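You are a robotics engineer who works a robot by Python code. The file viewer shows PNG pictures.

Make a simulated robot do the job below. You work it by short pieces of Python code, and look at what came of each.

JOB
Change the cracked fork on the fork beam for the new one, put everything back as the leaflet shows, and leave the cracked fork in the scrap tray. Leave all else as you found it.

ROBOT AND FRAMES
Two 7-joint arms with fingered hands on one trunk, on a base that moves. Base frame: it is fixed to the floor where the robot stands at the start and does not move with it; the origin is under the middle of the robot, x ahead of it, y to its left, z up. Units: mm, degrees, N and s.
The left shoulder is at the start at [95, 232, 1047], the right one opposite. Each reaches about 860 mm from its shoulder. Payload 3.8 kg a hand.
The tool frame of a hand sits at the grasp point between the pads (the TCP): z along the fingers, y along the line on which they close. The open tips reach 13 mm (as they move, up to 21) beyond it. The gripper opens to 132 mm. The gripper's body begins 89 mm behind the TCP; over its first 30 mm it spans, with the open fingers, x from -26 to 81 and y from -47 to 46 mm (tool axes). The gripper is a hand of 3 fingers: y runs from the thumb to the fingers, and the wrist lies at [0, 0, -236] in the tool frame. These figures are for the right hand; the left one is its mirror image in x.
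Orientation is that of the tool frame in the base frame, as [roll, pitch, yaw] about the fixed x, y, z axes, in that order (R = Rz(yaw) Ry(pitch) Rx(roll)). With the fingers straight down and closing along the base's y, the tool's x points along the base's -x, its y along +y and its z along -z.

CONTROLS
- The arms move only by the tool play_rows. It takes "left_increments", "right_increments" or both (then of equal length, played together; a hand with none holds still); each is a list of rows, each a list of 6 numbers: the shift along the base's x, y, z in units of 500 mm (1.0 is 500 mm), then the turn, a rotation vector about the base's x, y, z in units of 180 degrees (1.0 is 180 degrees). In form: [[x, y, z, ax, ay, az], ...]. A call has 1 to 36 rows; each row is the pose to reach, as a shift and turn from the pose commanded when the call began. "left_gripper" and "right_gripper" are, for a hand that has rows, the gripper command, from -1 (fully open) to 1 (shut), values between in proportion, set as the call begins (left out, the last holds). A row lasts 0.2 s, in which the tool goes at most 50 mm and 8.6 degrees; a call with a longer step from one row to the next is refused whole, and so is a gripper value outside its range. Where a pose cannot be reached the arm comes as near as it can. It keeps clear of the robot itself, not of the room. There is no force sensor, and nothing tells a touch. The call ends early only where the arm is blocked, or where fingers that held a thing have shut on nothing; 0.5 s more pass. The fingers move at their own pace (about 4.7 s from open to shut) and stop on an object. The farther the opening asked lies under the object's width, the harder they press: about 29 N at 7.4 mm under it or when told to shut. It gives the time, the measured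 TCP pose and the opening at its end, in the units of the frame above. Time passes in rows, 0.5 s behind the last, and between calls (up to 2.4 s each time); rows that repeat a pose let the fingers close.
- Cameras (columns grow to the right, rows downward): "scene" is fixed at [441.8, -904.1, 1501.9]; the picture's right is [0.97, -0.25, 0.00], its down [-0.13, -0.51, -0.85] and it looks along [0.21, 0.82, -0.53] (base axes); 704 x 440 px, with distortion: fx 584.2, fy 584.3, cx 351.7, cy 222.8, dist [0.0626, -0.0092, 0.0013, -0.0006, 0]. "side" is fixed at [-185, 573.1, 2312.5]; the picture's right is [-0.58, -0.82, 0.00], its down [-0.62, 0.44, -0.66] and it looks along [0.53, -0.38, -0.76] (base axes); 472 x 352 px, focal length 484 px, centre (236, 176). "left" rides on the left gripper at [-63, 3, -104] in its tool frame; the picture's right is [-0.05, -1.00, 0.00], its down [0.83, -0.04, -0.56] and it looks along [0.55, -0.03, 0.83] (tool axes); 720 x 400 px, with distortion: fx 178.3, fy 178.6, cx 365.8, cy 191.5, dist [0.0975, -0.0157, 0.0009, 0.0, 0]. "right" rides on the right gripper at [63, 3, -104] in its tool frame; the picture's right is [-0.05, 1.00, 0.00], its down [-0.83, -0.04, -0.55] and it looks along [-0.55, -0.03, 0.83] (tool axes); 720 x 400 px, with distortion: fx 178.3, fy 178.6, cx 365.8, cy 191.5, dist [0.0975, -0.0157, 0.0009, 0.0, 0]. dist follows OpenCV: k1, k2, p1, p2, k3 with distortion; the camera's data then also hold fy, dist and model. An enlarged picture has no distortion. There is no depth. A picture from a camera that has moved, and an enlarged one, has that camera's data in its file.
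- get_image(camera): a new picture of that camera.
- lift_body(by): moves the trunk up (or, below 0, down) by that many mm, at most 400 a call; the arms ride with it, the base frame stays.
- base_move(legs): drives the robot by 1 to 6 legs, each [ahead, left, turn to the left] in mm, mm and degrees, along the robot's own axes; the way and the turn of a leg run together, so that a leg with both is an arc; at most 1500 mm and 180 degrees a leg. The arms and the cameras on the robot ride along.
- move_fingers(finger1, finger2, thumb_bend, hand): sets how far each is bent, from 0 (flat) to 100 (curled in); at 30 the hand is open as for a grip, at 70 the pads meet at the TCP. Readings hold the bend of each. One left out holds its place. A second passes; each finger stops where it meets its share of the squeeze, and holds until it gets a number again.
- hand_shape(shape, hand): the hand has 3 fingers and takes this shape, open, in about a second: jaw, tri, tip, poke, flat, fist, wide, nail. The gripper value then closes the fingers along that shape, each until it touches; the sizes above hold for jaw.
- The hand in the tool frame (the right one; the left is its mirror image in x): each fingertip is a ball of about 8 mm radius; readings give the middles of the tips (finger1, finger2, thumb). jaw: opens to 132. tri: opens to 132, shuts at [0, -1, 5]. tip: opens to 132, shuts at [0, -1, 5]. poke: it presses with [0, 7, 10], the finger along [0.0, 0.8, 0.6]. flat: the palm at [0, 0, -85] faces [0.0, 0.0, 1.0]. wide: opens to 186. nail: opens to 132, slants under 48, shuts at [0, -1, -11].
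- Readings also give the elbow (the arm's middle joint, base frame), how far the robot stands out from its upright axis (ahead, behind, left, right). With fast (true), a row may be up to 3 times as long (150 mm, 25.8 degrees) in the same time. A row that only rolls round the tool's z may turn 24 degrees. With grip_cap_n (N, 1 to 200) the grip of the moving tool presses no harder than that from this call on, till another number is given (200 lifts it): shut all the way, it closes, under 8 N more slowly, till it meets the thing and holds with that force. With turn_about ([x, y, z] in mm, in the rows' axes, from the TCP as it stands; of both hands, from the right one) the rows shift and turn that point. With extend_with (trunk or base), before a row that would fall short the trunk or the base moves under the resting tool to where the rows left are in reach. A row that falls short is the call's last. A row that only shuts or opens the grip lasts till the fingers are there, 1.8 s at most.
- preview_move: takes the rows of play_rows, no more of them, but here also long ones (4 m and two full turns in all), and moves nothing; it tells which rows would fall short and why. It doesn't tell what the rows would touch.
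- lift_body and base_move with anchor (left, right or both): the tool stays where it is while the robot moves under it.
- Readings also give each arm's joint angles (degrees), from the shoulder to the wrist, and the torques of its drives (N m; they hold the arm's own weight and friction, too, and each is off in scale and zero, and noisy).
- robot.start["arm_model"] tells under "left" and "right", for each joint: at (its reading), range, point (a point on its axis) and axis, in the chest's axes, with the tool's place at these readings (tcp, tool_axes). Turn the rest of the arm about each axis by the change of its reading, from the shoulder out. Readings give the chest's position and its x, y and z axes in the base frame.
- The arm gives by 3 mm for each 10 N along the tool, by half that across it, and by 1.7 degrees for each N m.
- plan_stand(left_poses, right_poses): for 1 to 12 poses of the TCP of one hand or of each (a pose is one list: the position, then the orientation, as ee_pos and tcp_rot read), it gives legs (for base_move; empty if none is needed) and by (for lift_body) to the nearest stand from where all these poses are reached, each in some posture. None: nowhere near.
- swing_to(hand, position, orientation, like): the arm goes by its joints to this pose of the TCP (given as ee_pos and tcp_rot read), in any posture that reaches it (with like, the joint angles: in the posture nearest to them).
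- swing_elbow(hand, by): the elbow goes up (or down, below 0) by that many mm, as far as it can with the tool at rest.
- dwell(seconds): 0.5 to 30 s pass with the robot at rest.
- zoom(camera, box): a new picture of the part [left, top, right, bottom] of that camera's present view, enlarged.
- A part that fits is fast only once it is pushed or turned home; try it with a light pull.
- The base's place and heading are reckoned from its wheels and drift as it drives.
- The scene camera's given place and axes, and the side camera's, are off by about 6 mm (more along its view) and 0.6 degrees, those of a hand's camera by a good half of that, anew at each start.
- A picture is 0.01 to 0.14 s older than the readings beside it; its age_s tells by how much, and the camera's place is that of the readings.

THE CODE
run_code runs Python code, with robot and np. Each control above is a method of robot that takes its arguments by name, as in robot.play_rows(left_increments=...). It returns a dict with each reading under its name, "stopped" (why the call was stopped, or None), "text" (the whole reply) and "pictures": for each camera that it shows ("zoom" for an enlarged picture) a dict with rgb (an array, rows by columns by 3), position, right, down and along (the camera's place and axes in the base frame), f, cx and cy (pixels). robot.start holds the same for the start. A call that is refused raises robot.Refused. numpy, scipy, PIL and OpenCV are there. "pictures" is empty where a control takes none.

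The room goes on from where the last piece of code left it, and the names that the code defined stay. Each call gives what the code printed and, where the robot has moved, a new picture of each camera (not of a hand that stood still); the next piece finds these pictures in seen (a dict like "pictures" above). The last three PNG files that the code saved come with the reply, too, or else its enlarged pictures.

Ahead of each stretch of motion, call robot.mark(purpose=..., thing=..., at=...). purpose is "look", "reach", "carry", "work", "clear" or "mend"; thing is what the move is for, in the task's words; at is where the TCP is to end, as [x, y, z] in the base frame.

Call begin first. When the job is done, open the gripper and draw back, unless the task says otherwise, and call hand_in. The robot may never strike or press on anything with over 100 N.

Request:
begin()

```text
The code runs in /workdir/runs/start0.
time: 0.0
left_ee_pos: [558.6, 222.9, 1083.0]
left_tcp_rot: [-180.0, 0.0, 180.0]
left_opening: 132.0
left_shape: jaw
left_bend: [30.0, 30.0, 30.0]
left_fingertips: [[-12.1, 73.8, 5.7], [11.5, 74.1, 4.6], [0.0, -75.1, 4.8]]
left_joint angles: [141.7, 64.7, -76.2, 71.3, -70.8, 114.0, -47.5]
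left_joint torques: [14.84, 1.02, 5.68, -2.8, 0.16, -0.11, -0.17]
left_elbow: [344.0, 385.3, 1189.9]
right_ee_pos: [319.0, -192.2, 1203.4]
right_tcp_rot: [179.9, 0.1, 180.0]
right_opening: 131.7
right_shape: jaw
right_bend: [30.0, 30.0, 30.0]
right_fingertips: [[12.0, 74.8, 5.2], [-12.6, 74.0, 4.7], [-0.5, -74.6, 4.0]]
right_joint angles: [18.2, 146.7, 62.6, 88.0, -30.3, 115.2, 146.5]
right_joint torques: [7.92, 3.04, 2.55, -3.81, 0.06, 0.06, 0.04]
right_elbow: [163.0, -398.7, 1289.7]
trunk travel left (down, up): [-334.0, 148.0]
robot x, y, heading: [-0.5, 0.5, 0.0]
stands out: [647.0, 281.0, 451.0, 476.0]
chest position: [49.3, -1.1, 1033.3]
chest axes: [[0.8634, 0.0, -0.5046], [0.0, 1.0, 0.0], [0.5046, 0.0, 0.8634]]
at 0 s; pictures: scene, right, left, side
```

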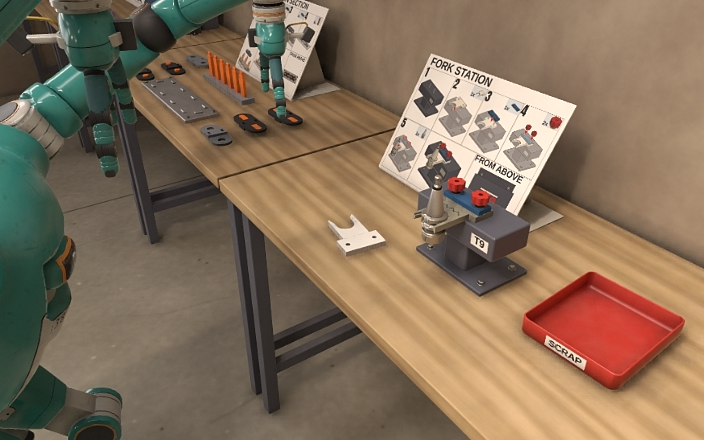

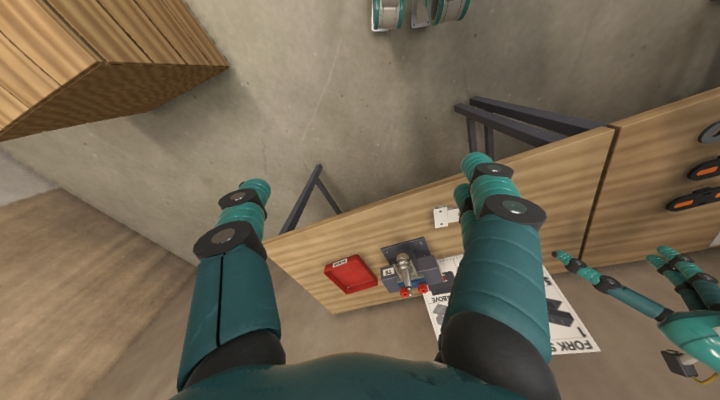

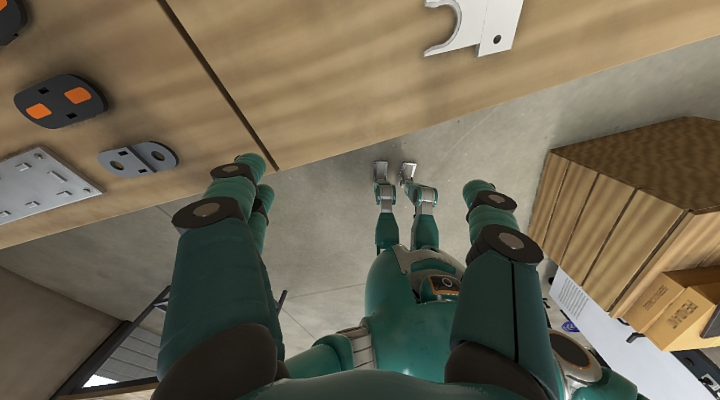

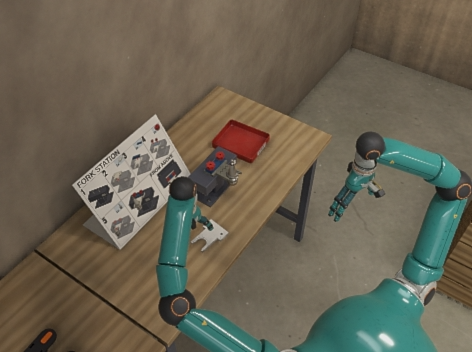

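```python
from PIL import Image
def Z(cam, box, name):
    r = robot.zoom(camera=cam, box=box)
    p = r['pictures']['zoom']
    Image.fromarray(p['rgb']).save(name+'.png')
    return p
z1 = Z('scene',[370,45,590,235],'z1')
z2 = Z('scene',[400,160,550,305],'z2')
z3 = Z('side',[65,105,195,255],'z3')
print({k:(v if k!='rgb' else v.shape) for k,v in z1.items()})
print(robot.start.keys())
print({k:(v if k!='rgb' else v.shape) for k,v in robot.start['pictures']['right'].items()})
```

```text
{'position': array([ 441.8, -904.1, 1501.9]), 'right': array([ 0.9689, -0.2473,  0.    ]), 'down': array([-0.1314, -0.5146, -0.8473]), 'along': array([ 0.2095,  0.821 , -0.5311]), 'f': 1363.8, 'cx': 54.9, 'cy': 413.1, 'age_s': 0.018, 'rgb': (442, 704, 3)}
dict_keys(['stopped', 'text', 'time', 'left_ee_pos', 'left_tcp_rot', 'left_opening', 'left_shape', 'left_bend', 'left_fingertips', 'left_joint angles', 'left_joint torques', 'left_elbow', 'right_ee_pos', 'right_tcp_rot', 'right_opening', 'right_shape', 'right_bend', 'right_fingertips', 'right_joint angles', 'right_joint torques', 'right_elbow', 'trunk travel left (down, up)', 'robot x, y, heading', 'stands out', 'chest position', 'chest axes', 'pictures', 'arm_model'])
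{'position': array([ 253.9, -187.7, 1306.4]), 'right': array([0.0526, 0.9986, 0.001 ]), 'down': array([ 0.8302, -0.0444,  0.5557]), 'along': array([ 0.5549, -0.0284, -0.8315]), 'f': 178.3, 'cx': 365.8, 'cy': 191.5, 'fy': 178.6, 'dist': array([ 0.0975, -0.0157,  0.0009,  0.    ,  0.    ]), 'model': 'radial', 'age_s': 0.039, 'rgb': (400, 720, 3)}
at 0 s; pictures: z1.png, z2.png, z3.png
```

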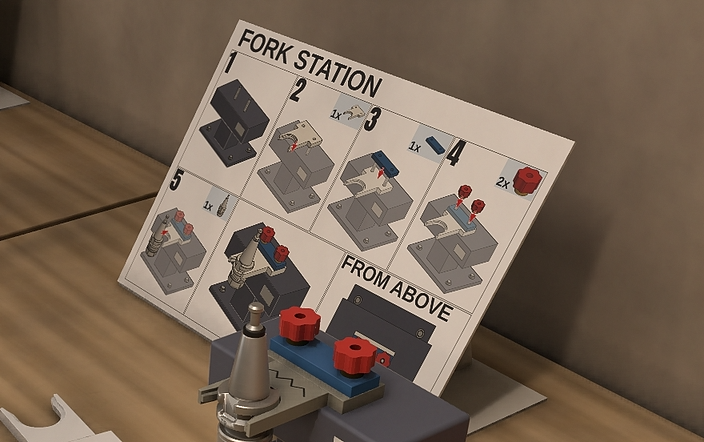

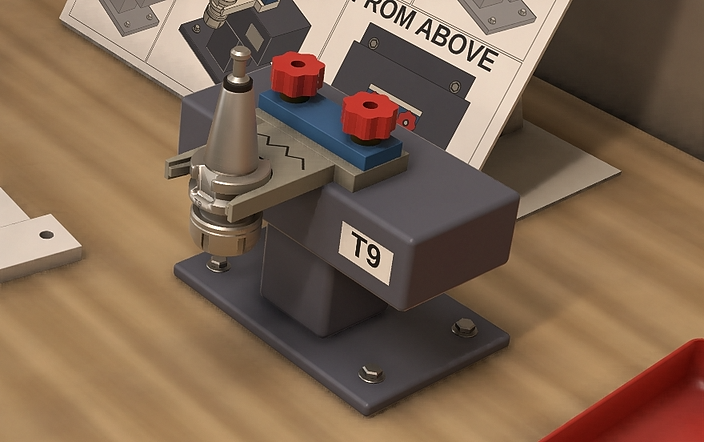

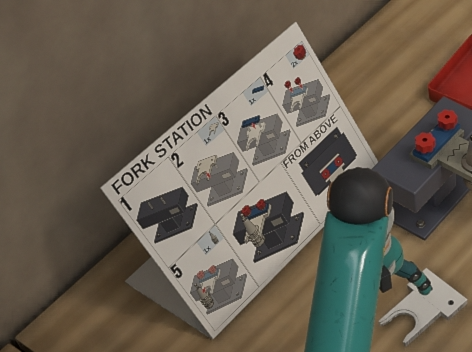

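```python
z1 = Z('scene',[405,65,505,135],'z1')
z2 = Z('scene',[465,95,575,175],'z2')
z3 = Z('scene',[380,115,485,190],'z3')
```

```text
at 0 s; pictures: z1.png, z2.png, z3.png
```

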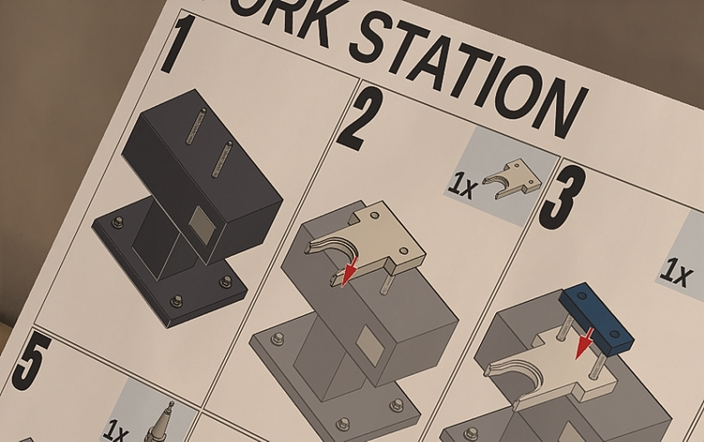

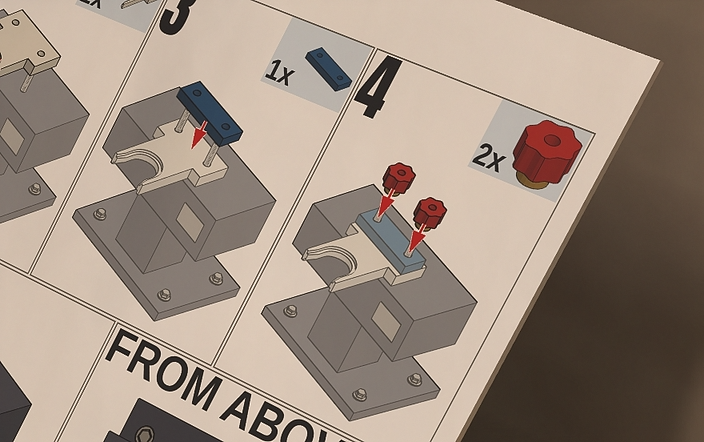

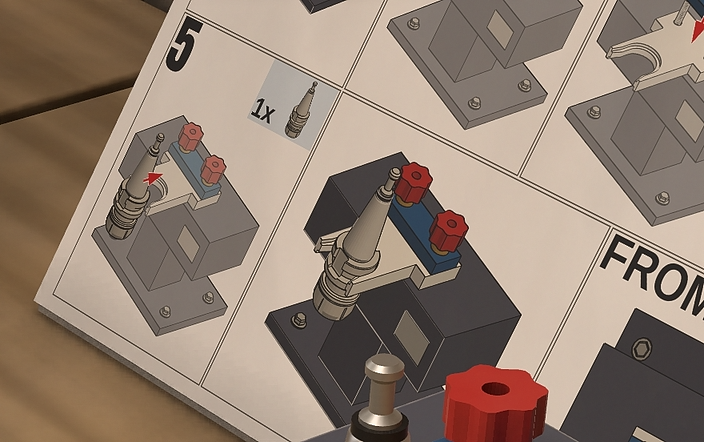

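```python
zs1 = Z('scene',[410,168,510,250],'z1')
zs2 = Z('scene',[310,200,410,265],'z2')
zs3 = Z('side',[180,140,260,210],'z3')
```

```text
at 0 s; pictures: z1.png, z2.png, z3.png
```

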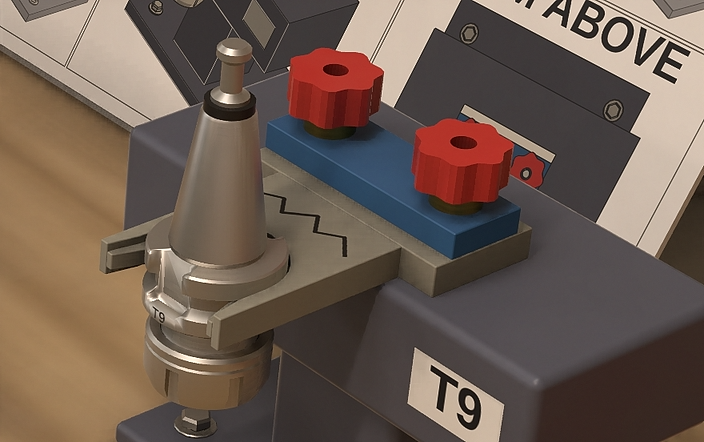

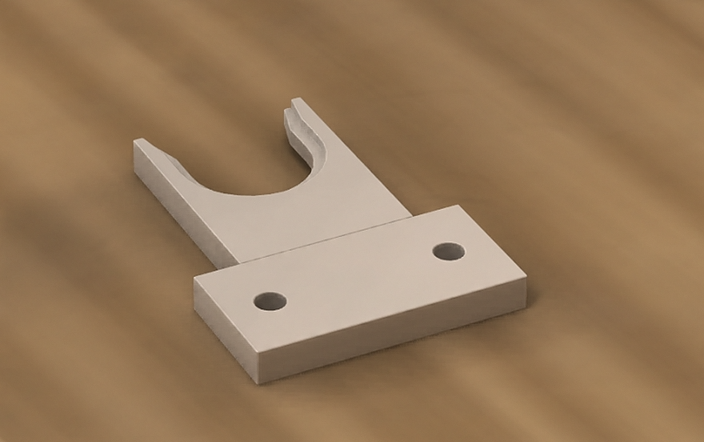

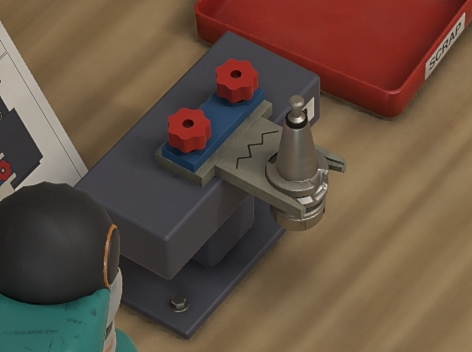

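```python
import cv2, json, pickle
from scipy.spatial.transform import Rotation as Rot
def ray(p,u,v):
    if p.get('dist') is not None:
        K=np.array([[p['f'],0,p['cx']],[0,p.get('fy',p['f']),p['cy']],[0,0,1]])
        x,y=cv2.undistortPointsIter(np.array([[[u,v]]],float),K,np.array(p['dist'],float),None,None,(3,100,1e-9))[0,0]
    else:
        x=(u-p['cx'])/p['f']; y=(v-p['cy'])/p['f']
    d=x*np.array(p['right'])+y*np.array(p['down'])+np.array(p['along'])
    return np.array(p['position'],float), d/np.linalg.norm(d)
def tri(*obs):
    A=np.zeros((3,3));b=np.zeros(3);rs=[]
    for p,u,v in obs:
        o,d=ray(p,u,v);M=np.eye(3)-np.outer(d,d);A+=M;b+=M@o;rs.append((o,M))
    X=np.linalg.solve(A,b)
    return X.round(1),[round(float(np.linalg.norm(M@(X-o))),1) for o,M in rs]
def onz(p,u,v,z):
    o,d=ray(p,u,v);return (o+d*(z-o[2])/d[2])
def proj(p,X):
    X=np.atleast_2d(np.array(X,float))-p['position']
    x=X@p['right']/(X@p['along']);y=X@p['down']/(X@p['along'])
    if p.get('dist') is not None:
        k1,k2,p1,p2,k3=p['dist'];r2=x*x+y*y;s=1+k1*r2+k2*r2*r2
        x,y=x*s+2*p1*x*y+p2*(r2+2*x*x),y*s+p1*(r2+2*y*y)+2*p2*x*y
    return np.c_[x*p['f']+p['cx'],y*p.get('fy',p['f'])+p['cy']]
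print('nut far(left)',tri((zs1,336,69),(zs3,188,123)))
print('nut near(right)',tri((zs1,463,142),(zs3,235,73)))
print('stud top',tri((zs1,233,45),(zs3,296,100)))
zr1 = Z('right',[370,230,460,305],'z1')
zl1 = Z('left',[415,0,535,70],'z2')
zs4 = Z('side',[175,205,245,260],'z3')
for z in (zs1,zs2,zs3,zr1,zl1,zs4): print(z['f'],z['cx'],z['cy'],z['rgb'].shape)
print(robot.start['arm_model'])
```

```text
nut far(left) (array([ 851.8,  -44. , 1000.2]), [7.2, 7.2])
nut near(right) (array([ 872.6, -100.1, 1000.3]), [6.4, 6.4])
stud top (array([ 790.4,  -97.8, 1044.7]), [6.8, 6.8])
3150.6 -230.3 295.0 (442, 704, 3)
3970.2 295.6 155.1 (442, 704, 3)
2431.6 316.5 181.0 (352, 472, 3)
987.0 95.4 -206.9 (399, 720, 3)
1088.8 -252.8 1078.9 (399, 720, 3)
3094.8 402.4 -185.6 (352, 472, 3)
{'left': {'at': [141.72, 64.75, -76.17, 71.34, -70.83, 114.0, -47.5], 'range': [[-66.0, 170.0], [-23.0, 147.0], [-147.0, 147.0], [2.0, 144.0], [-164.0, 164.0], [-115.0, 115.0], [-172.0, 172.0]], 'point': [[20.0, 173.9, 0.0], [32.6, 232.1, 34.8], [73.1, 285.2, 104.8], [175.0, 384.2, 282.6], [220.1, 348.8, 364.2], [296.3, 224.0, 504.1], [324.1, 224.0, 456.6]], 'axis': [[0.0, -0.9553, -0.2955], [-0.785, -0.1831, 0.5918], [-0.418, -0.5484, -0.7242], [0.8715, -0.0172, -0.49], [-0.3766, 0.6165, -0.6914], [0.5828, 0.7378, 0.3405], [-0.5047, 0.0002, 0.8633]], 'slides': [False, False, False, False, False, False, False], 'tcp': [415.6, 224.0, 300.0], 'tool_axes': [[-0.8633, -0.0007, -0.5047], [-0.0005, 1.0, -0.0006], [0.5047, -0.0002, -0.8633]]}, 'right': {'at': [18.23, 146.67, 62.6, 88.0, -30.28, 115.16, 146.51], 'range': [[-66.0, 170.0], [-23.0, 147.0], [-147.0, 147.0], [2.0, 144.0], [-164.0, 164.0], [-115.0, 115.0], [-172.0, 172.0]], 'point': [[20.0, -173.9, 0.0], [26.4, -242.6, 1.0], [7.1, -296.7, 78.8], [-31.2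, -399.9, 278.1], [-16.7, -345.4, 360.3], [26.9, -192.8, 485.8], [54.7, -192.7, 438.4]], 'axis': [[0.0, -0.9553, 0.2955], [-0.9498, -0.0925, -0.2989], [-0.1989, -0.5589, 0.805], [-0.9544, 0.2971, -0.0296], [0.2156, 0.7542, 0.6202], [-0.72, 0.5519, -0.4208], [0.5054, 0.0014, -0.8629]], 'slides': [False, False, False, False, False, False, False], 'tcp': [146.3, -192.4, 281.9], 'tool_axes': [[-0.8629, 0.0, -0.5054], [-0.0007, 1.0, 0.0012], [0.5054, 0.0014, -0.8629]]}}
at 0 s; pictures: z1.png, z2.png, z3.png
```

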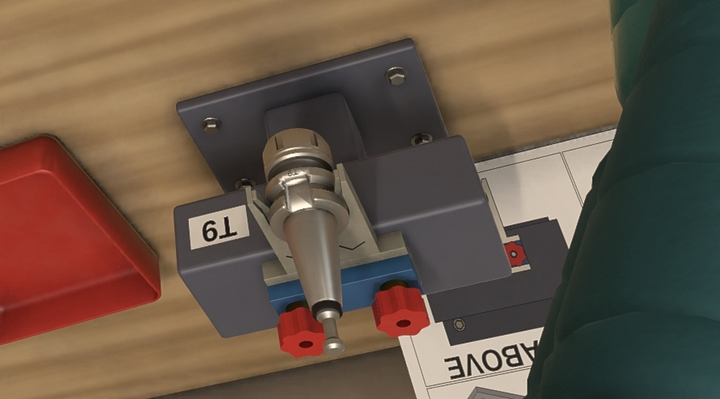

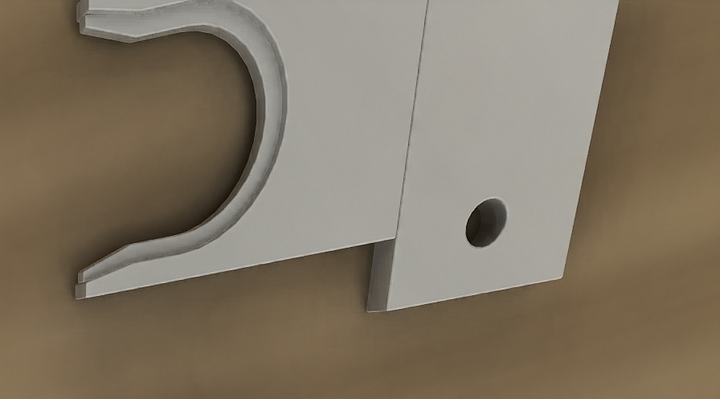

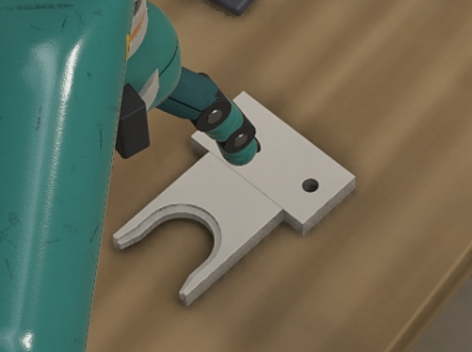

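```python
S=robot.start
def Rm(rpy): return Rot.from_euler('xyz',rpy,degrees=True).as_matrix()
def tips(r,h): return np.array(r[h+'_ee_pos'])+np.array(r[h+'_fingertips'])@Rm(r[h+'_tcp_rot']).T
for h in ('left','right'):
    print(h,tips(S,h)); 
    for c in ('scene','side','left','right'): print(c,proj(S['pictures'][c],tips(S,h)).round(1).tolist())
def mark_img(p,pts,name,r=None,scale=1):
    im=cv2.resize(p['rgb'],None,fx=scale,fy=scale,interpolation=cv2.INTER_CUBIC)
    for X in np.atleast_2d(pts):
        u,v=(proj(p,X)[0]+0.5)*scale-0.5
        rr=3 if r is None else scale*r*p['f']/((np.array(X)-p['position'])@p['along'])
        cv2.circle(im,(int(u*16),int(v*16)),int(rr*16),(255,255,0),1,cv2.LINE_AA,4)
    Image.fromarray(im).save(name+'.png')
ca=Z('scene',[235,70,315,120],'z1'); mark_img(ca,tips(S,'left'),'z1',8)
cb=Z('scene',[55,115,165,185],'z2'); mark_img(cb,tips(S,'right'),'z2',8)
cc=Z('side',[315,170,395,230],'z3'); mark_img(cc,tips(S,'right'),'z3',8)
```

```text
left [[ 570.7  296.7 1077.3]
 [ 547.1  297.  1078.4]
 [ 558.6  147.8 1078.2]]
scene [[270.2, 92.5], [258.9, 92.9], [274.3, 118.8]]
side [[164.8, 250.7], [168.7, 256.2], [208.8, 229.4]]
left [[250.6, 160.3], [259.9, 192.2], [474.7, 188.0]]
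right [[653.3, 257.6], [665.7, 249.1], [560.9, 253.7]]
right [[ 307.00886612 -117.39103822 1198.30962226]
 [ 331.60795842 -118.19190967 1198.85115956]
 [ 319.50720779 -266.79290506 1199.27068355]]
scene [[104.7, 124.3], [124.6, 122.5], [103.8, 173.1]]
side [[334.4, 220.2], [328.7, 214.2], [368.9, 193.3]]
left [[701.7, 486.4], [704.2, 466.0], [522.2, 286.0]]
right [[480.7, 161.4], [468.9, 193.9], [256.8, 189.3]]
at 0 s; pictures: z1.png, z2.png, z3.png
```

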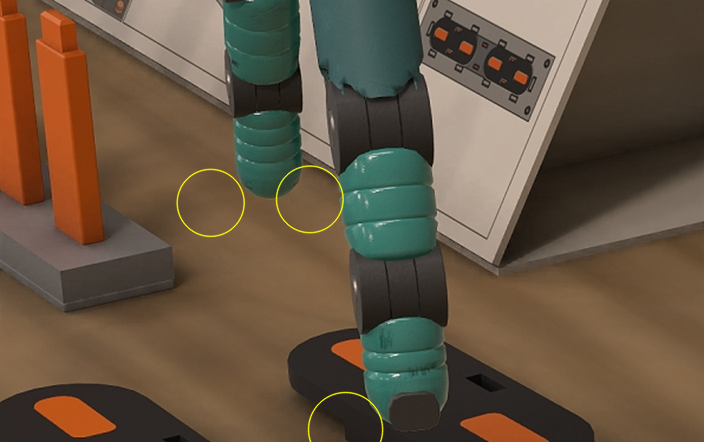

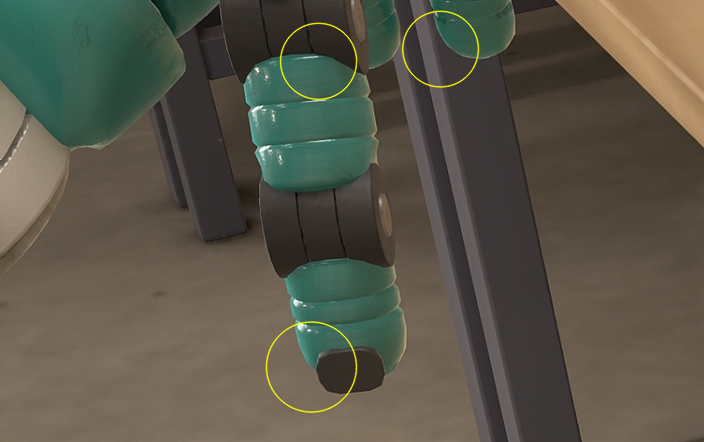

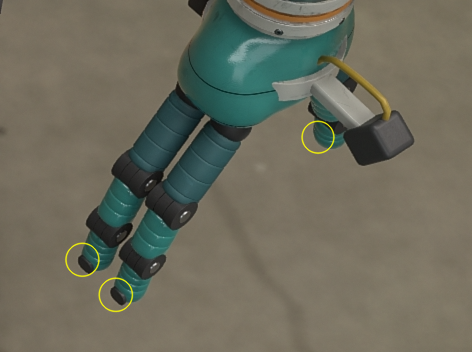

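```python
cd=Z('right',[430,135,540,225],'z1'); mark_img(cd,tips(S,'right'),'z1',8)
ce=Z('right',[205,160,300,230],'z2'); mark_img(ce,tips(S,'right'),'z2',8)
cf=Z('right',[540,225,700,300],'z3'); mark_img(cf,tips(S,'left'),'z3',8)
```

```text
at 0 s; pictures: z1.png, z2.png, z3.png
```

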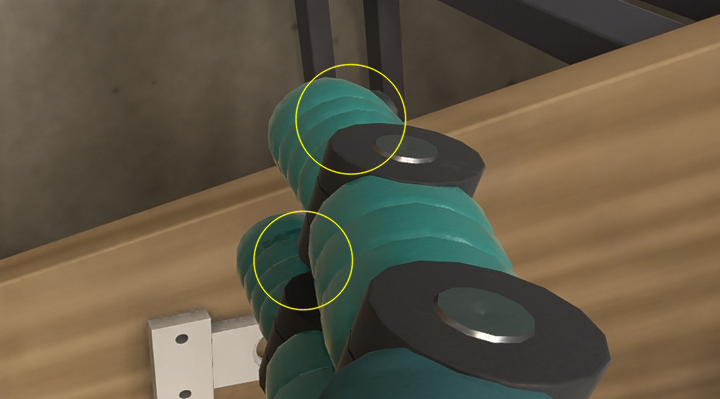

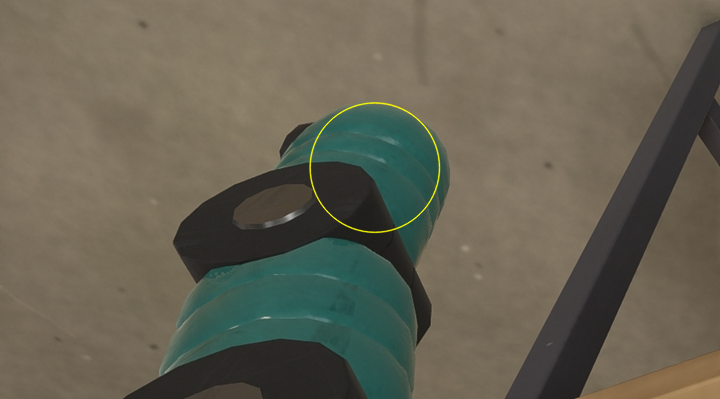

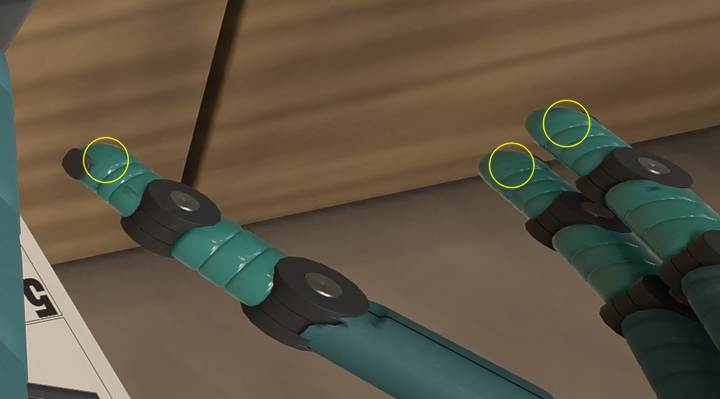

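```python
zr2=Z('right',[420,195,480,240],'z1')
zr3=Z('right',[315,245,395,305],'z2')
zs5=Z('scene',[510,260,700,400],'z3')
```

```text
at 0 s; pictures: z1.png, z2.png, z3.png
```

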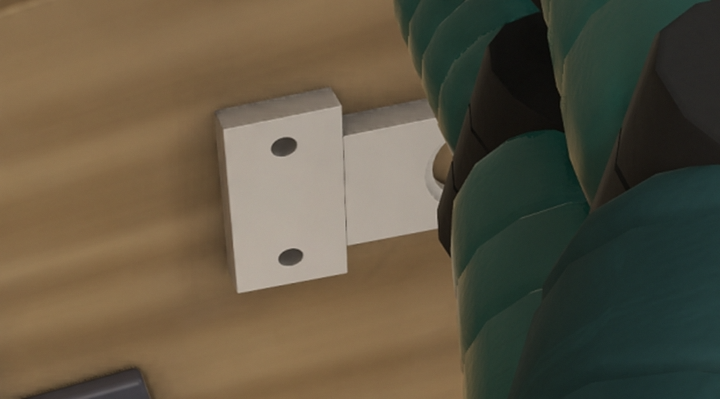

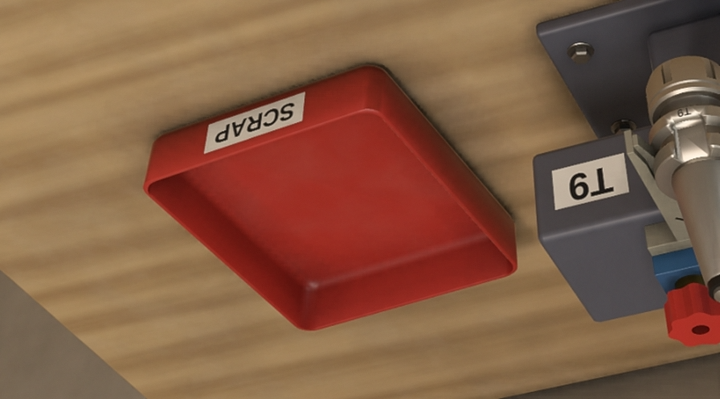

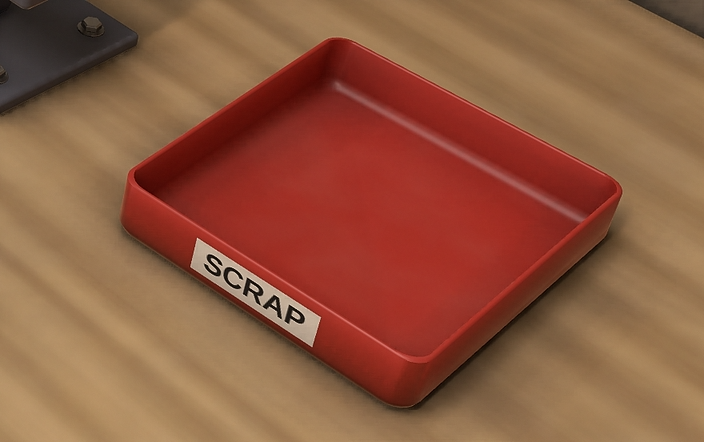

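```python
zs6=Z('scene',[190,100,300,160],'z1')
zl2=Z('left',[0,60,200,190],'z2')
zr4=Z('right',[600,110,720,225],'z3')
```

```text
at 0 s; pictures: z1.png, z2.png, z3.png
```

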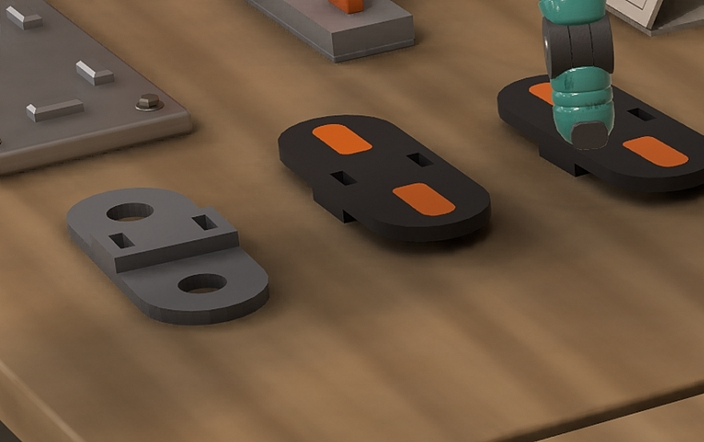

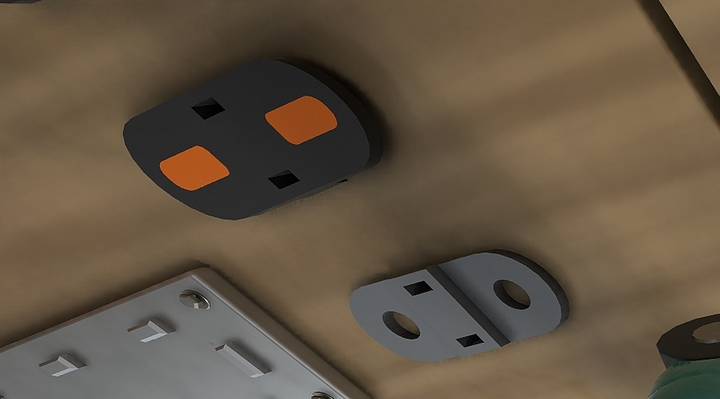

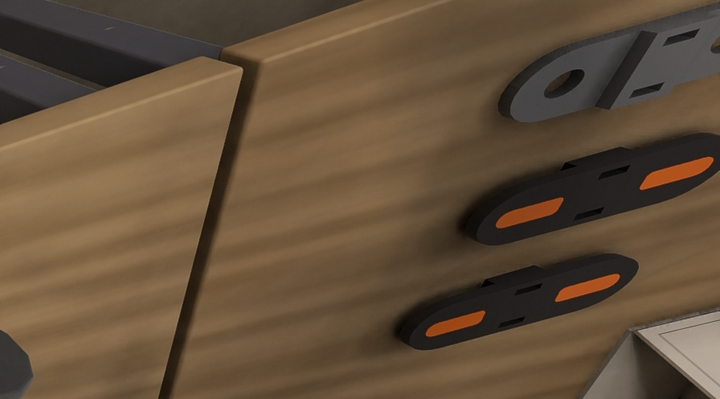

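```python
from scipy.optimize import least_squares
def tag(p,cam,pid=None):
    p['cam']=cam; p['pid']=pid if pid is not None else (cam+str(np.round(p['position'],0).tolist()) if cam in('left','right') else None); return p
def Z(cam, box, name=None):
    p = robot.zoom(camera=cam, box=[int(round(b)) for b in box])['pictures']['zoom']
    if name: Image.fromarray(p['rgb']).save(name+'.png')
    return tag(p,cam)
for p in (zs1,zs2,zs5,zs6,ca,cb): tag(p,'scene')
for p in (zs3,zs4,cc): tag(p,'side')
for p in (zr1,zr2,zr3,zr4,cd,ce,cf): tag(p,'right')
for p in (zl1,zl2): tag(p,'left')
OBS=[]; KNOWN={}
def add(n,*o,s=1.5):
    for p,u,v in o: OBS.append((n,p,u,v,s))
add('nutL',(zs1,336,69.5),(zs3,188,123),(zr1,403,323))
add('nutR',(zs1,463,142),(zs3,235.5,73.5),(zr1,305,343.5))
add('pull',(zs1,233,44),(zs3,296,100),(zr1,334,348),s=2)
add('nf_h1',(zs2,269.5,301),(zl1,486,222),(zs4,310,185),(zr2,284,146.5))
add('nf_h2',(zs2,448,251.5),(zr2,290.5,257))
add('nf_r1',(zs2,258,352),(zl1,563,277),(zs4,355,177),(zr2,223,129))
add('nf_f1',(zs2,194,277),(zl1,387,311),(zs4,303,223),(zr2,341,106))
add('nf_r2',(zs2,526,275),(zs4,244,91),(zr2,237,293))
add('nf_f2',(zs2,458,205),(zs4,191,135),(zr2,347,273))
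add('nf_t1',(zs2,134,140),(zl1,86,297),(zs4,186,293),s=2)
add('or1',(zs6,423,199),(zl2,301,120),(zr4,530,213),s=2)
add('or2',(zs6,342,139),(zl2,194,168),(zr4,677,173),s=2)
add('sq1',(zs6,421,160),(zl2,207,108),(zr4,589,213),s=2)
add('sq2',(zs6,343,178),(zl2,284,179),(zr4,613,172),s=2)
add('gh1',(zs6,202,283),(zl2,512,294),(zr4,564,83),s=2)
add('gs1',(zs6,204,222),(zl2,417,288),(zr4,647,90),s=2)
add('gs2',(zs6,121,241),(zl2,470,340),(zr4,681,37),s=2)
add('lab1',(zs5,196,238),(zr3,303,121),s=2)
add('lab2',(zs5,321,317),(zr3,204,154),s=2)
add('lab3',(zs5,312,347),(zr3,207,124),s=2)
add('lab4',(zs5,190,267),(zr3,305,92),s=2)
add('t9a',(zs1,415,347),(zr1,249,235),s=2)
add('t9b',(zs1,504,402),(zr1,191,251),s=2)
add('barFR',(zs1,454,236),(zr1,270,305),s=3)
add('of_fR',(zs1,437,266),(zr1,264,281),(zs3,272,106),s=3)
tl,tr=tips(S,'left'),tips(S,'right')
def known(n,X,s): KNOWN[n]=(np.array(X),s)
for i in range(3): known('tl%d'%i,tl[i],1.5); known('tr%d'%i,tr[i],1.5)
add('tl1',(ca,269,165),(cf,553,128),s=5); add('tl0',(cf,503,170),s=5)
add('tl2',(ca,406,390),(cf,100,165),s=5)
add('tr1',(cb,476,20),(cc,96,255),s=5); add('tr0',(cc,130,289),s=4)
add('tr2',(cb,351,338),(cc,329,132),s=5)
add('tr2',(ce,382,170),s=6); add('tr0',(cd,326,133),s=6); add('tr1',(cd,287,263),s=6)
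CAMS=['scene','side','left','right']
CORR={c:np.zeros(6) for c in CAMS}; PC={}; PT={}
def corr(p,c=None,pc=None):
    c=CORR[p['cam']] if c is None else c
    pc=PC.get(p['pid'],np.zeros(6)) if pc is None else pc
    t=c+pc
    A=np.c_[p['right'],p['down'],p['along']]
    U,_,Vt=np.linalg.svd(A);A=U@Vt
    q=dict(p); q['position']=p['position']+A@t[:3]
    B=A@Rot.from_rotvec(np.radians(t[3:])).as_matrix()
    q['right'],q['down'],q['along']=B.T
    return q
EXTRA=[]
def bundle(verbose=True):
    names=sorted({o[0] for o in OBS}); pids=sorted({o[1]['pid'] for o in OBS if o[1]['pid']})
    X0=[]
    for n in names:
        if n in PT: X0.append(PT[n])
        elif n in KNOWN: X0.append(KNOWN[n][0])
        else: X0.append(tri(*[(corr(o[1]),o[2],o[3]) for o in OBS if o[0]==n])[0])
    x0=np.r_[np.concatenate([CORR[c] for c in CAMS]),np.concatenate([PC.get(i,np.zeros(6)) for i in pids]),np.ravel(X0)]
    sig={'scene':[5,5,9,.5,.5,.5],'side':[5,5,9,.5,.5,.5],'left':[2.5,2.5,4,.3,.3,.3],'right':[2.5,2.5,4,.3,.3,.3]}
    groups={}
    for k,o in enumerate(OBS): groups.setdefault(id(o[1]),[]).append(k)
    ni={n:i for i,n in enumerate(names)}
    def un(x):
        C={c:x[6*i:6*i+6] for i,c in enumerate(CAMS)}
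        P={c:x[24+6*i:30+6*i] for i,c in enumerate(pids)}
        return C,P,x[24+6*len(pids):].reshape(-1,3)
    def f(x):
        C,P,X=un(x); r=np.zeros((len(OBS),2))
        for ks in groups.values():
            p=OBS[ks[0]][1]; q=corr(p,C[p['cam']],P.get(p['pid'],np.zeros(6)))
            r[ks]=(proj(q,X[[ni[OBS[k][0]] for k in ks]])-np.array([OBS[k][2:4] for k in ks]))/np.array([[OBS[k][4]] for k in ks])
        R=[r.ravel()]
        for c in CAMS: R.append(C[c]/sig[c])
        for c in pids: R.append(P[c]/[.4,.4,.4,.08,.08,.08])
        for n,(K,s) in KNOWN.items():
            if n in ni: R.append((X[ni[n]]-K)/s)
        D={n:X[i] for n,i in ni.items()}
        for e in EXTRA: R.append(np.atleast_1d(e(D)))
        return np.concatenate(R)
    s=least_squares(f,x0,loss='soft_l1',f_scale=2)
    C,P,X=un(s.x); CORR.update(C); PC.update(P); PT.update({n:X[i] for n,i in ni.items()})
    r=f(s.x)[:2*len(OBS)].reshape(-1,2)
    if verbose:
        for c in CAMS: print(c,CORR[c].round(2))
        print('rms',np.sqrt((r**2).mean()).round(2),'bad',[(o[0],o[1]['cam'],e.round(1).tolist()) for o,e in zip(OBS,r) if np.abs(e).max()>2.2])
EXTRA.append(lambda D:np.array([D[n][2]-D['nf_h1'][2] for n in('nf_h2','nf_r1','nf_r2','nf_f1','nf_f2','nf_t1')])/0.2)
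EXTRA.append(lambda D:(D['nutL'][2]-D['nutR'][2])/0.3)
bundle()
for n,X in PT.items(): print(n,X.round(1))
```

```text
scene [-3.95  0.41  7.95 -0.27 -0.47 -0.22]
side [-1.48 -0.15 -0.67 -0.13 -0.19 -0.07]
left [-1.05 -1.69  0.09  0.04 -0.23 -0.3 ]
right [ 1.18 -0.57 -2.7   0.06 -0.12 -0.14]
rms 0.27 bad []
barFR [ 857.9 -111.1  973.8]
gh1 [446.  632.5 826.9]
gs1 [450.6 681.7 834.2]
gs2 [414.3 669.9 834.1]
lab1 [ 901.2 -299.3  850.9]
lab2 [ 930.8 -363.   851.3]
lab3 [ 929.9 -363.8  831.8]
lab4 [ 901.3 -299.7  831.2]
nf_f1 [643.1  62.9 833.4]
nf_f2 [730.6  82.  833.4]
nf_h1 [662.3  45.  833.4]
nf_h2 [720.5  57.8 833.4]
nf_r1 [652.6  20.4 833.4]
nf_r2 [739.6  39.6 833.5]
nf_t1 [641.6 142.3 833.4]
nutL [846.3 -35.2 995.4]
nutR [867.  -91.3 995.4]
of_fR [ 852.2 -112.4  963.3]
or1 [546.9 684.4 834.1]
or2 [517.5 763.7 834. ]
pull [ 785.2  -89.4 1040.2]
sq1 [550.3 731.5 833.3]
sq2 [514.4 716.5 834.1]
t9a [ 845.  -118.9  937.5]
t9b [ 858.6 -156.4  938.7]
tl0 [ 570.7  296.7 1077.2]
tl1 [ 547.3  296.6 1078.3]
tl2 [ 558.8  148.  1078.7]
tr0 [ 307.4 -118.2 1198.3]
tr1 [ 331.  -118.5 1198.9]
tr2 [ 319.4 -266.6 1199.2]
at 0 s; pictures: none, as the robot has not moved
```

```python
def station():
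    global O,U,V,YAW
    O=(PT['nutL']+PT['nutR'])/2; O[2]=0
    d=PT['nutL']-PT['nutR']; d[2]=0; V=d/np.linalg.norm(d); U=np.array([V[1],-V[0],0]); YAW=np.degrees(np.arctan2(U[1],U[0]))
station(); print(O,YAW)
ZZ=np.array([0,0,1.])
def W(u,v,z): return O+u*U+v*V+z*ZZ
def St(X): X=np.array(X)-O; return np.array([X@U,X@V,X[2]]).round(1)
def onplane(p,u,v,P,n):
    o,d=ray(corr(p),u,v); return o+d*((P-o)@n)/(d@n)
def OZ(p,u,v,z): return onplane(p,u,v,z*ZZ,ZZ)
def vert(p,u,v,P):
    n=np.array(P)-corr(p)['position']; n[2]=0; n/=np.linalg.norm(n)
    X=onplane(p,u,v,np.array(P),n); return round(float((X-P)@np.array([n[1],-n[0],0])),1),round(float(X[2]),1)
print('newfork bottom',vert(zs2,258,384,PT['nf_r1']),vert(zs2,526,306,PT['nf_r2']),vert(zl1,367,312,PT['nf_f1']))
h=(PT['nf_h1']+PT['nf_h2'])/2; fv=PT['nf_h2']-PT['nf_h1']; fv/=np.linalg.norm(fv); fu=np.array([fv[1],-fv[0],0])
def Fk(X): X=X-h; return np.array([X@fu,X@fv]).round(1)
print(h,np.degrees(np.arctan2(fu[1],fu[0])))
for n in PT:
    if n.startswith('nf'): print(n,Fk(PT[n]))
for nm,p,u,v in [('neck1',zl1,395,237),('neck2',zs2,412,216),('tip2',zs2,300,98),('arc top',zl1,287,90),('holeL',zs2,253,301),('holeR',zs2,286,301),('hole',zl1,466,225),('hole',zl1,507,217)]: print(nm,Fk(OZ(p,u,v,833.4)))
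for nm,p,u,v in [('rib',zl1,265,90),('ribn1',zl1,131,244),('ribn2',zl1,136,36)]: print(nm,Fk(OZ(p,u,v,830)))
print('of_fR',St(PT['of_fR']),vert(zs1,436,296,PT['of_fR']),'bar',St(PT['barFR']),vert(zs1,452,261,PT['barFR']))
for nm,u,v,z in [('barFL',267,122,973.8),('barRR',520,207,973.8),('ofRR',531,227,963.3),('tipR',215,318,963.3),('tipL',103,240,963.3),('neckR',399,247,963.3),('beamFR',537,385,952),('beamFL',130,127,952)]: print(nm,St(OZ(zs1,u,v,z)))
zh=Z('scene',[405,168,470,252],None)
im=cv2.resize(zh['rgb'][:,200:500],None,fx=2,fy=2,interpolation=cv2.INTER_CUBIC);Image.fromarray(im).save('z1.png')
zn=Z('scene',[440,172,500,215],'z2')
zh2=Z('right',[388,245,432,302],'z3')
```

```text
[856.68969488 -63.25967843   0.        ] 20.24307453640843
newfork bottom (0.2, 822.1) (0.3, 822.5) (0.0, 822.0)
[691.43385674  51.37419104 833.42044762] -77.59669443738986
nf_f1 [-21.6 -44.7]
nf_f2 [-21.6  44.8]
nf_h1 [ -0.  -29.8]
nf_h2 [-0.  29.8]
nf_r1 [ 22.  -44.6]
nf_r2 [21.8 44.5]
nf_t1 [-99.5 -29.1]
neck1 [-22.1 -29.1]
neck2 [-22.   29.1]
tip2 [-98.9  28.9]
arc top [-52.3   4.2]
holeL [ -2.2 -34.3]
holeR [  2.1 -25.5]
hole [ -4.8 -29.5]
hole [  5.1 -29.5]
rib [-56.3   5.3]
ribn1 [-87.4 -19.8]
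ribn2 [-87.6  20.2]
of_fR [-21.2 -44.6 963.3] (1.1, 952.1) bar [-15.4 -45.3 973.8] (0.3, 963.6)
barFL [-16.1  43.7 973.8]
barRR [ 14.  -45.  973.8]
ofRR [ 21.6 -44.3 963.3]
tipR [-100.4  -28.1  963.3]
tipL [-99.6  28.1 963.3]
neckR [-22.9 -29.2 963.3]
beamFR [ -30.9 -100.3  952. ]
beamFL [-30.9  96.5 952. ]
at 0 s; pictures: z1.png, z2.png, z3.png
```

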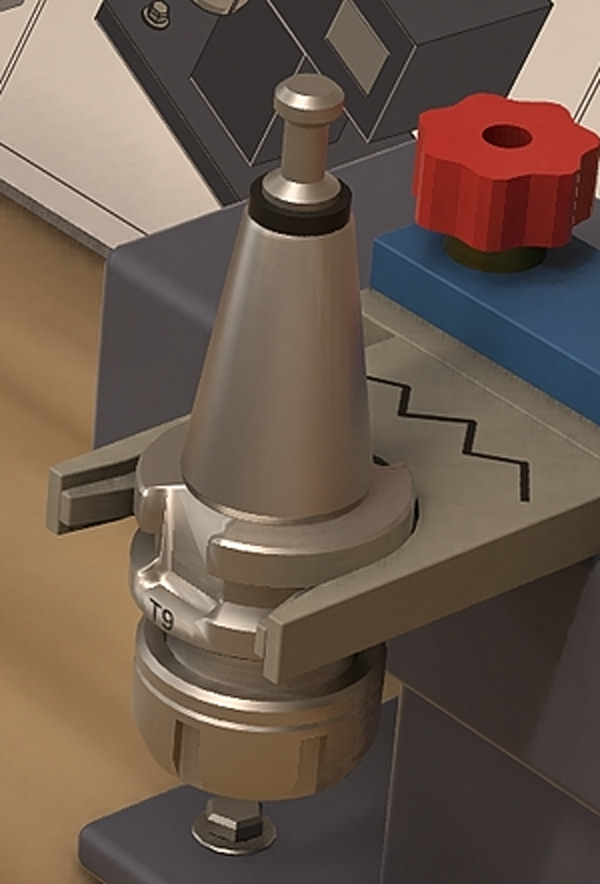

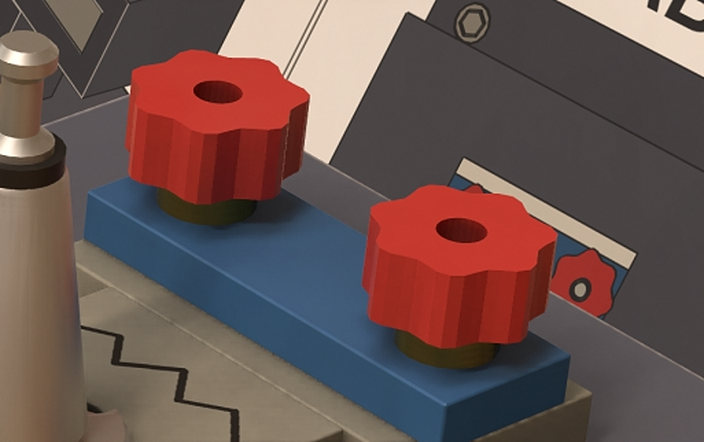

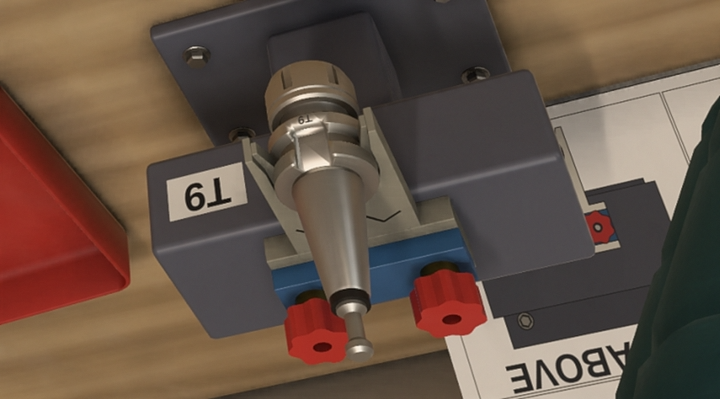

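```python
def circ(C,r,n=48,R=None):
    a=np.linspace(0,2*np.pi,n+1); P=np.c_[r*np.cos(a),r*np.sin(a),0*a]
    return np.array(C)+(P if R is None else P@R.T)
def draw(p,lines,name,scale=1,crop=None,col=(0,255,0),raw=False):
    q=p if raw else corr(p)
    im=cv2.resize(p['rgb'],None,fx=scale,fy=scale,interpolation=cv2.INTER_CUBIC)
    for L in lines:
        uv=((proj(q,L)+0.5)*scale-0.5)
        if len(uv)==1: cv2.circle(im,tuple((uv[0]*16).astype(int)),24,col,-1,cv2.LINE_AA,4)
        else: cv2.polylines(im,[(uv*16).astype(np.int32)],False,col,1,cv2.LINE_AA,4)
    if crop: im=im[int(crop[1]*scale):int(crop[3]*scale),int(crop[0]*scale):int(crop[2]*scale)]
    Image.fromarray(im).save(name+'.png')
H=PT['pull'].copy()
prof=[(1040.2,4),(1036,5.5),(1017.2,8.7),(968.8,15.9),(966.8,23),(947,23),(937,21),(917,21)]
L=[circ([H[0],H[1],z],r) for z,r in prof]
draw(zh,L,'z1',2,(200,0,500,442)); draw(zh2,L,'z3',2,(200,0,500,399))
L=[circ([PT[n][0],PT[n][1],z],r) for n in('nutL','nutR') for z,r in[(995.4,16.5),(995.4,4.2),(980.4,16.5),(973.8,9)]]
draw(zn,L,'z2',2)
```

```text
at 0 s; pictures: z1.png, z3.png, z2.png
```

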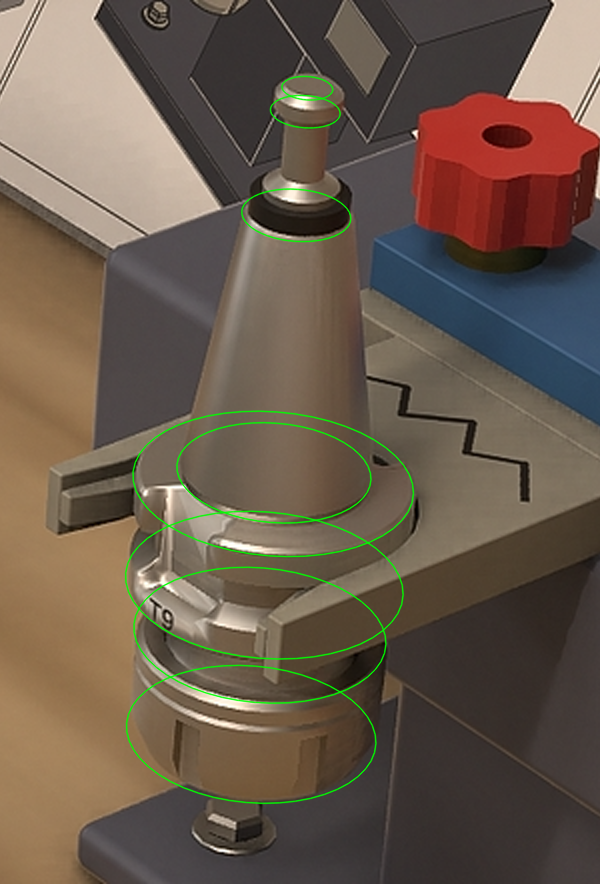

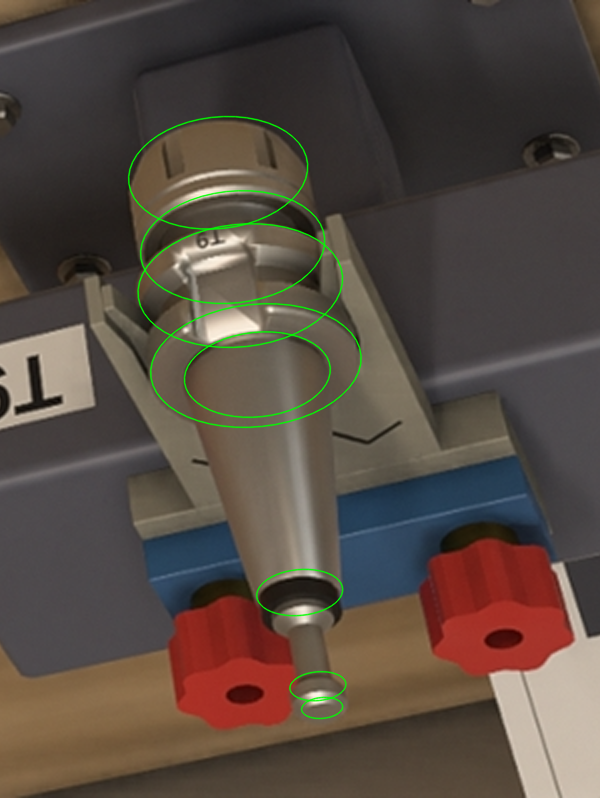

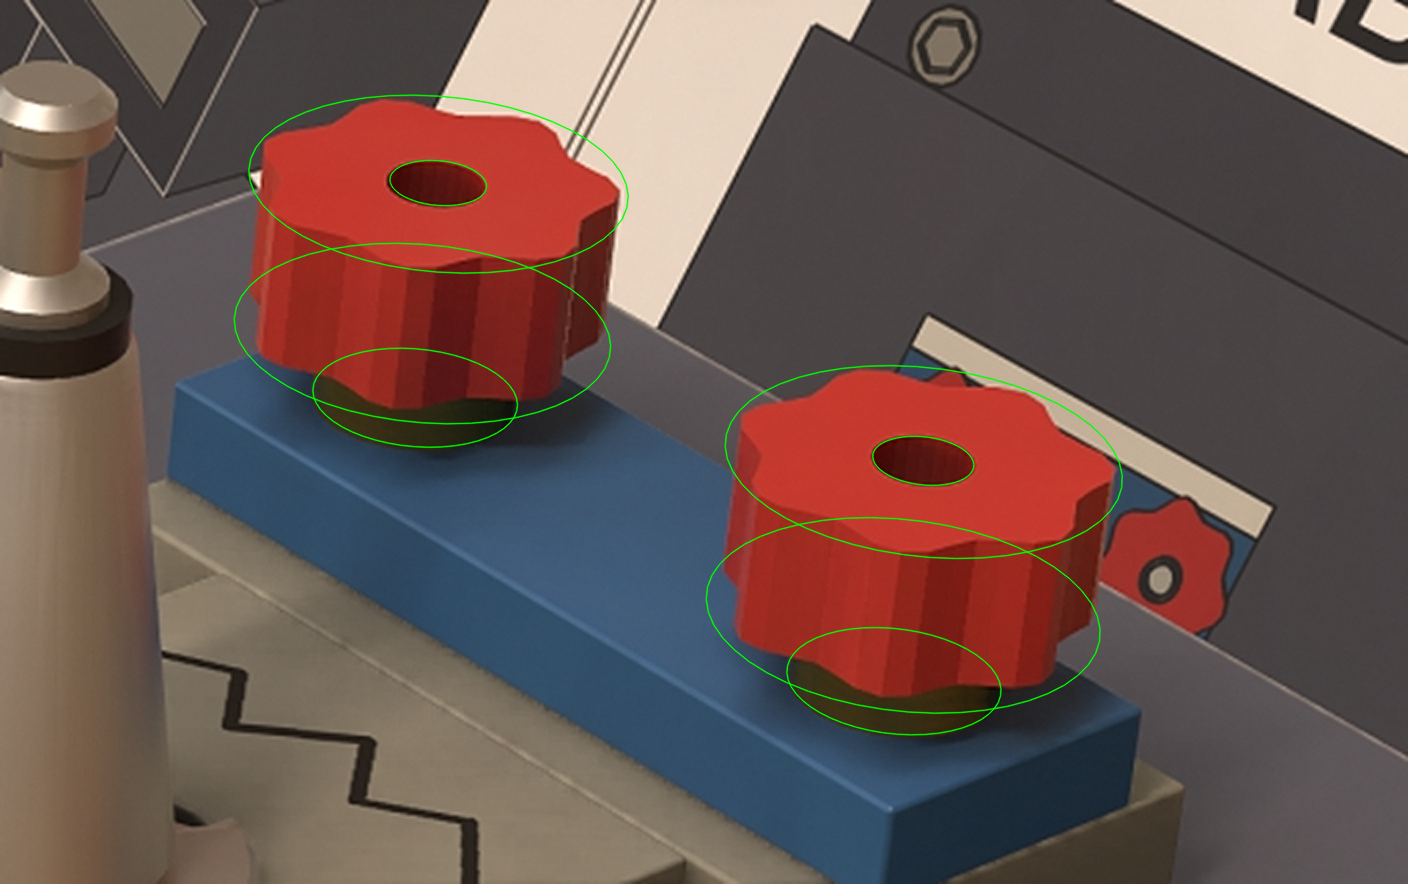

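```python
P0={c:tag(dict(S['pictures'][c]),c) for c in CAMS}
ZT=822.3
def T2(*o): return tri(*[(corr(p),u,v) for p,u,v in o])
print('edge',[St(OZ(P0['scene'],u,v,ZT)) for u,v in[(222,179),(350,305),(485,435),(600,215),(700,263)]], St(OZ(P0['side'],331,136,ZT)))
for nm,a,b in [('TL',(431,54),(71,186)),('TR',(577,105),(156,114)),('BL',(378,167),(120,249))]:
    X,e=T2((P0['scene'],*a),(P0['side'],*b)); print('leaflet',nm,St(X),e)
for a,b in [((130,175),(375,110)),((335,38),(516,272)),((621,186),(305,330)),((418,361),(145,187))]:
    X,e=T2((zs5,*a),(zr3,*b)); print('tray',St(X),X,e)
print('beam rear',St(OZ(zr1,222,338,952)),St(OZ(zr1,511,276,952)))
print('base',[St(OZ(zr1,u,v,832)) for u,v in[(178,108),(414,42)]])
X,e=T2((P0['scene'],97,432),(P0['left'],380,168));print('wheel',X,e)
X,e=T2((P0['scene'],66,260),(P0['left'],445,283));print('chest front',X,e)
def rpy(R): return Rot.from_matrix(R).as_euler('xyz',degrees=True)
def Rd(yaw): return Rm([180,0,180+yaw])   # yaw: 0 => closes along base y, tool x = -x
def pose(P,yaw): return list(map(float,P))+list(map(float,rpy(Rd(yaw))))
r=robot.plan_stand(right_poses=[pose(W(0,30,1000),20),pose(W(0,-30,1000),20),pose(W(0,0,1080),20),pose(W(40,-280,860),20),pose([691,51,842],100)],left_poses=[pose(W(-76,0,990),-70)])
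print(r['text'])
```

```text
edge [array([-233.8,  589.3,  822.3]), array([-237.9,   22.9,  822.3]), array([-235.6, -303.5,  822.3]), array([382.9, -31.5, 822.3]), array([ 387.8, -246.4,  822.3])] [-236.  -526.4  822.3]
leaflet TL [ 272.5  429.7 1082.6] [0.3, 0.3]
leaflet TR [ 269.     5.  1087.5] [0.1, 0.1]
leaflet BL [119.6 424.9 825. ] [2.0, 2.0]
tray [ -37.7 -190.1  856.2] [ 887.1 -254.7  856.2] [0.6, 0.6]
tray [ 149.2 -175.   858. ] [1057.2 -175.8  858. ] [1.1, 1.1]
tray [ 165.1 -337.   856.5] [1128.2 -322.3  856.5] [0.1, 0.1]
tray [ -25.5 -352.2  856.7] [ 954.6 -402.5  856.7] [0.3, 0.3]
beam rear [ 55.1 -97.8 952. ] [ 55.8  98.1 952. ]
base [array([-38.5, -86.2, 832. ]), array([-40. ,  89.6, 832. ])]
wheel [128.  138.3 299.9] [60.4, 60.4]
chest front [168.5  -2.6 913.9] [2.1, 2.1]
legs: [[450.0, -75.0, 0.0]]
by: 100.0
at 0 s; pictures: scene, side
```

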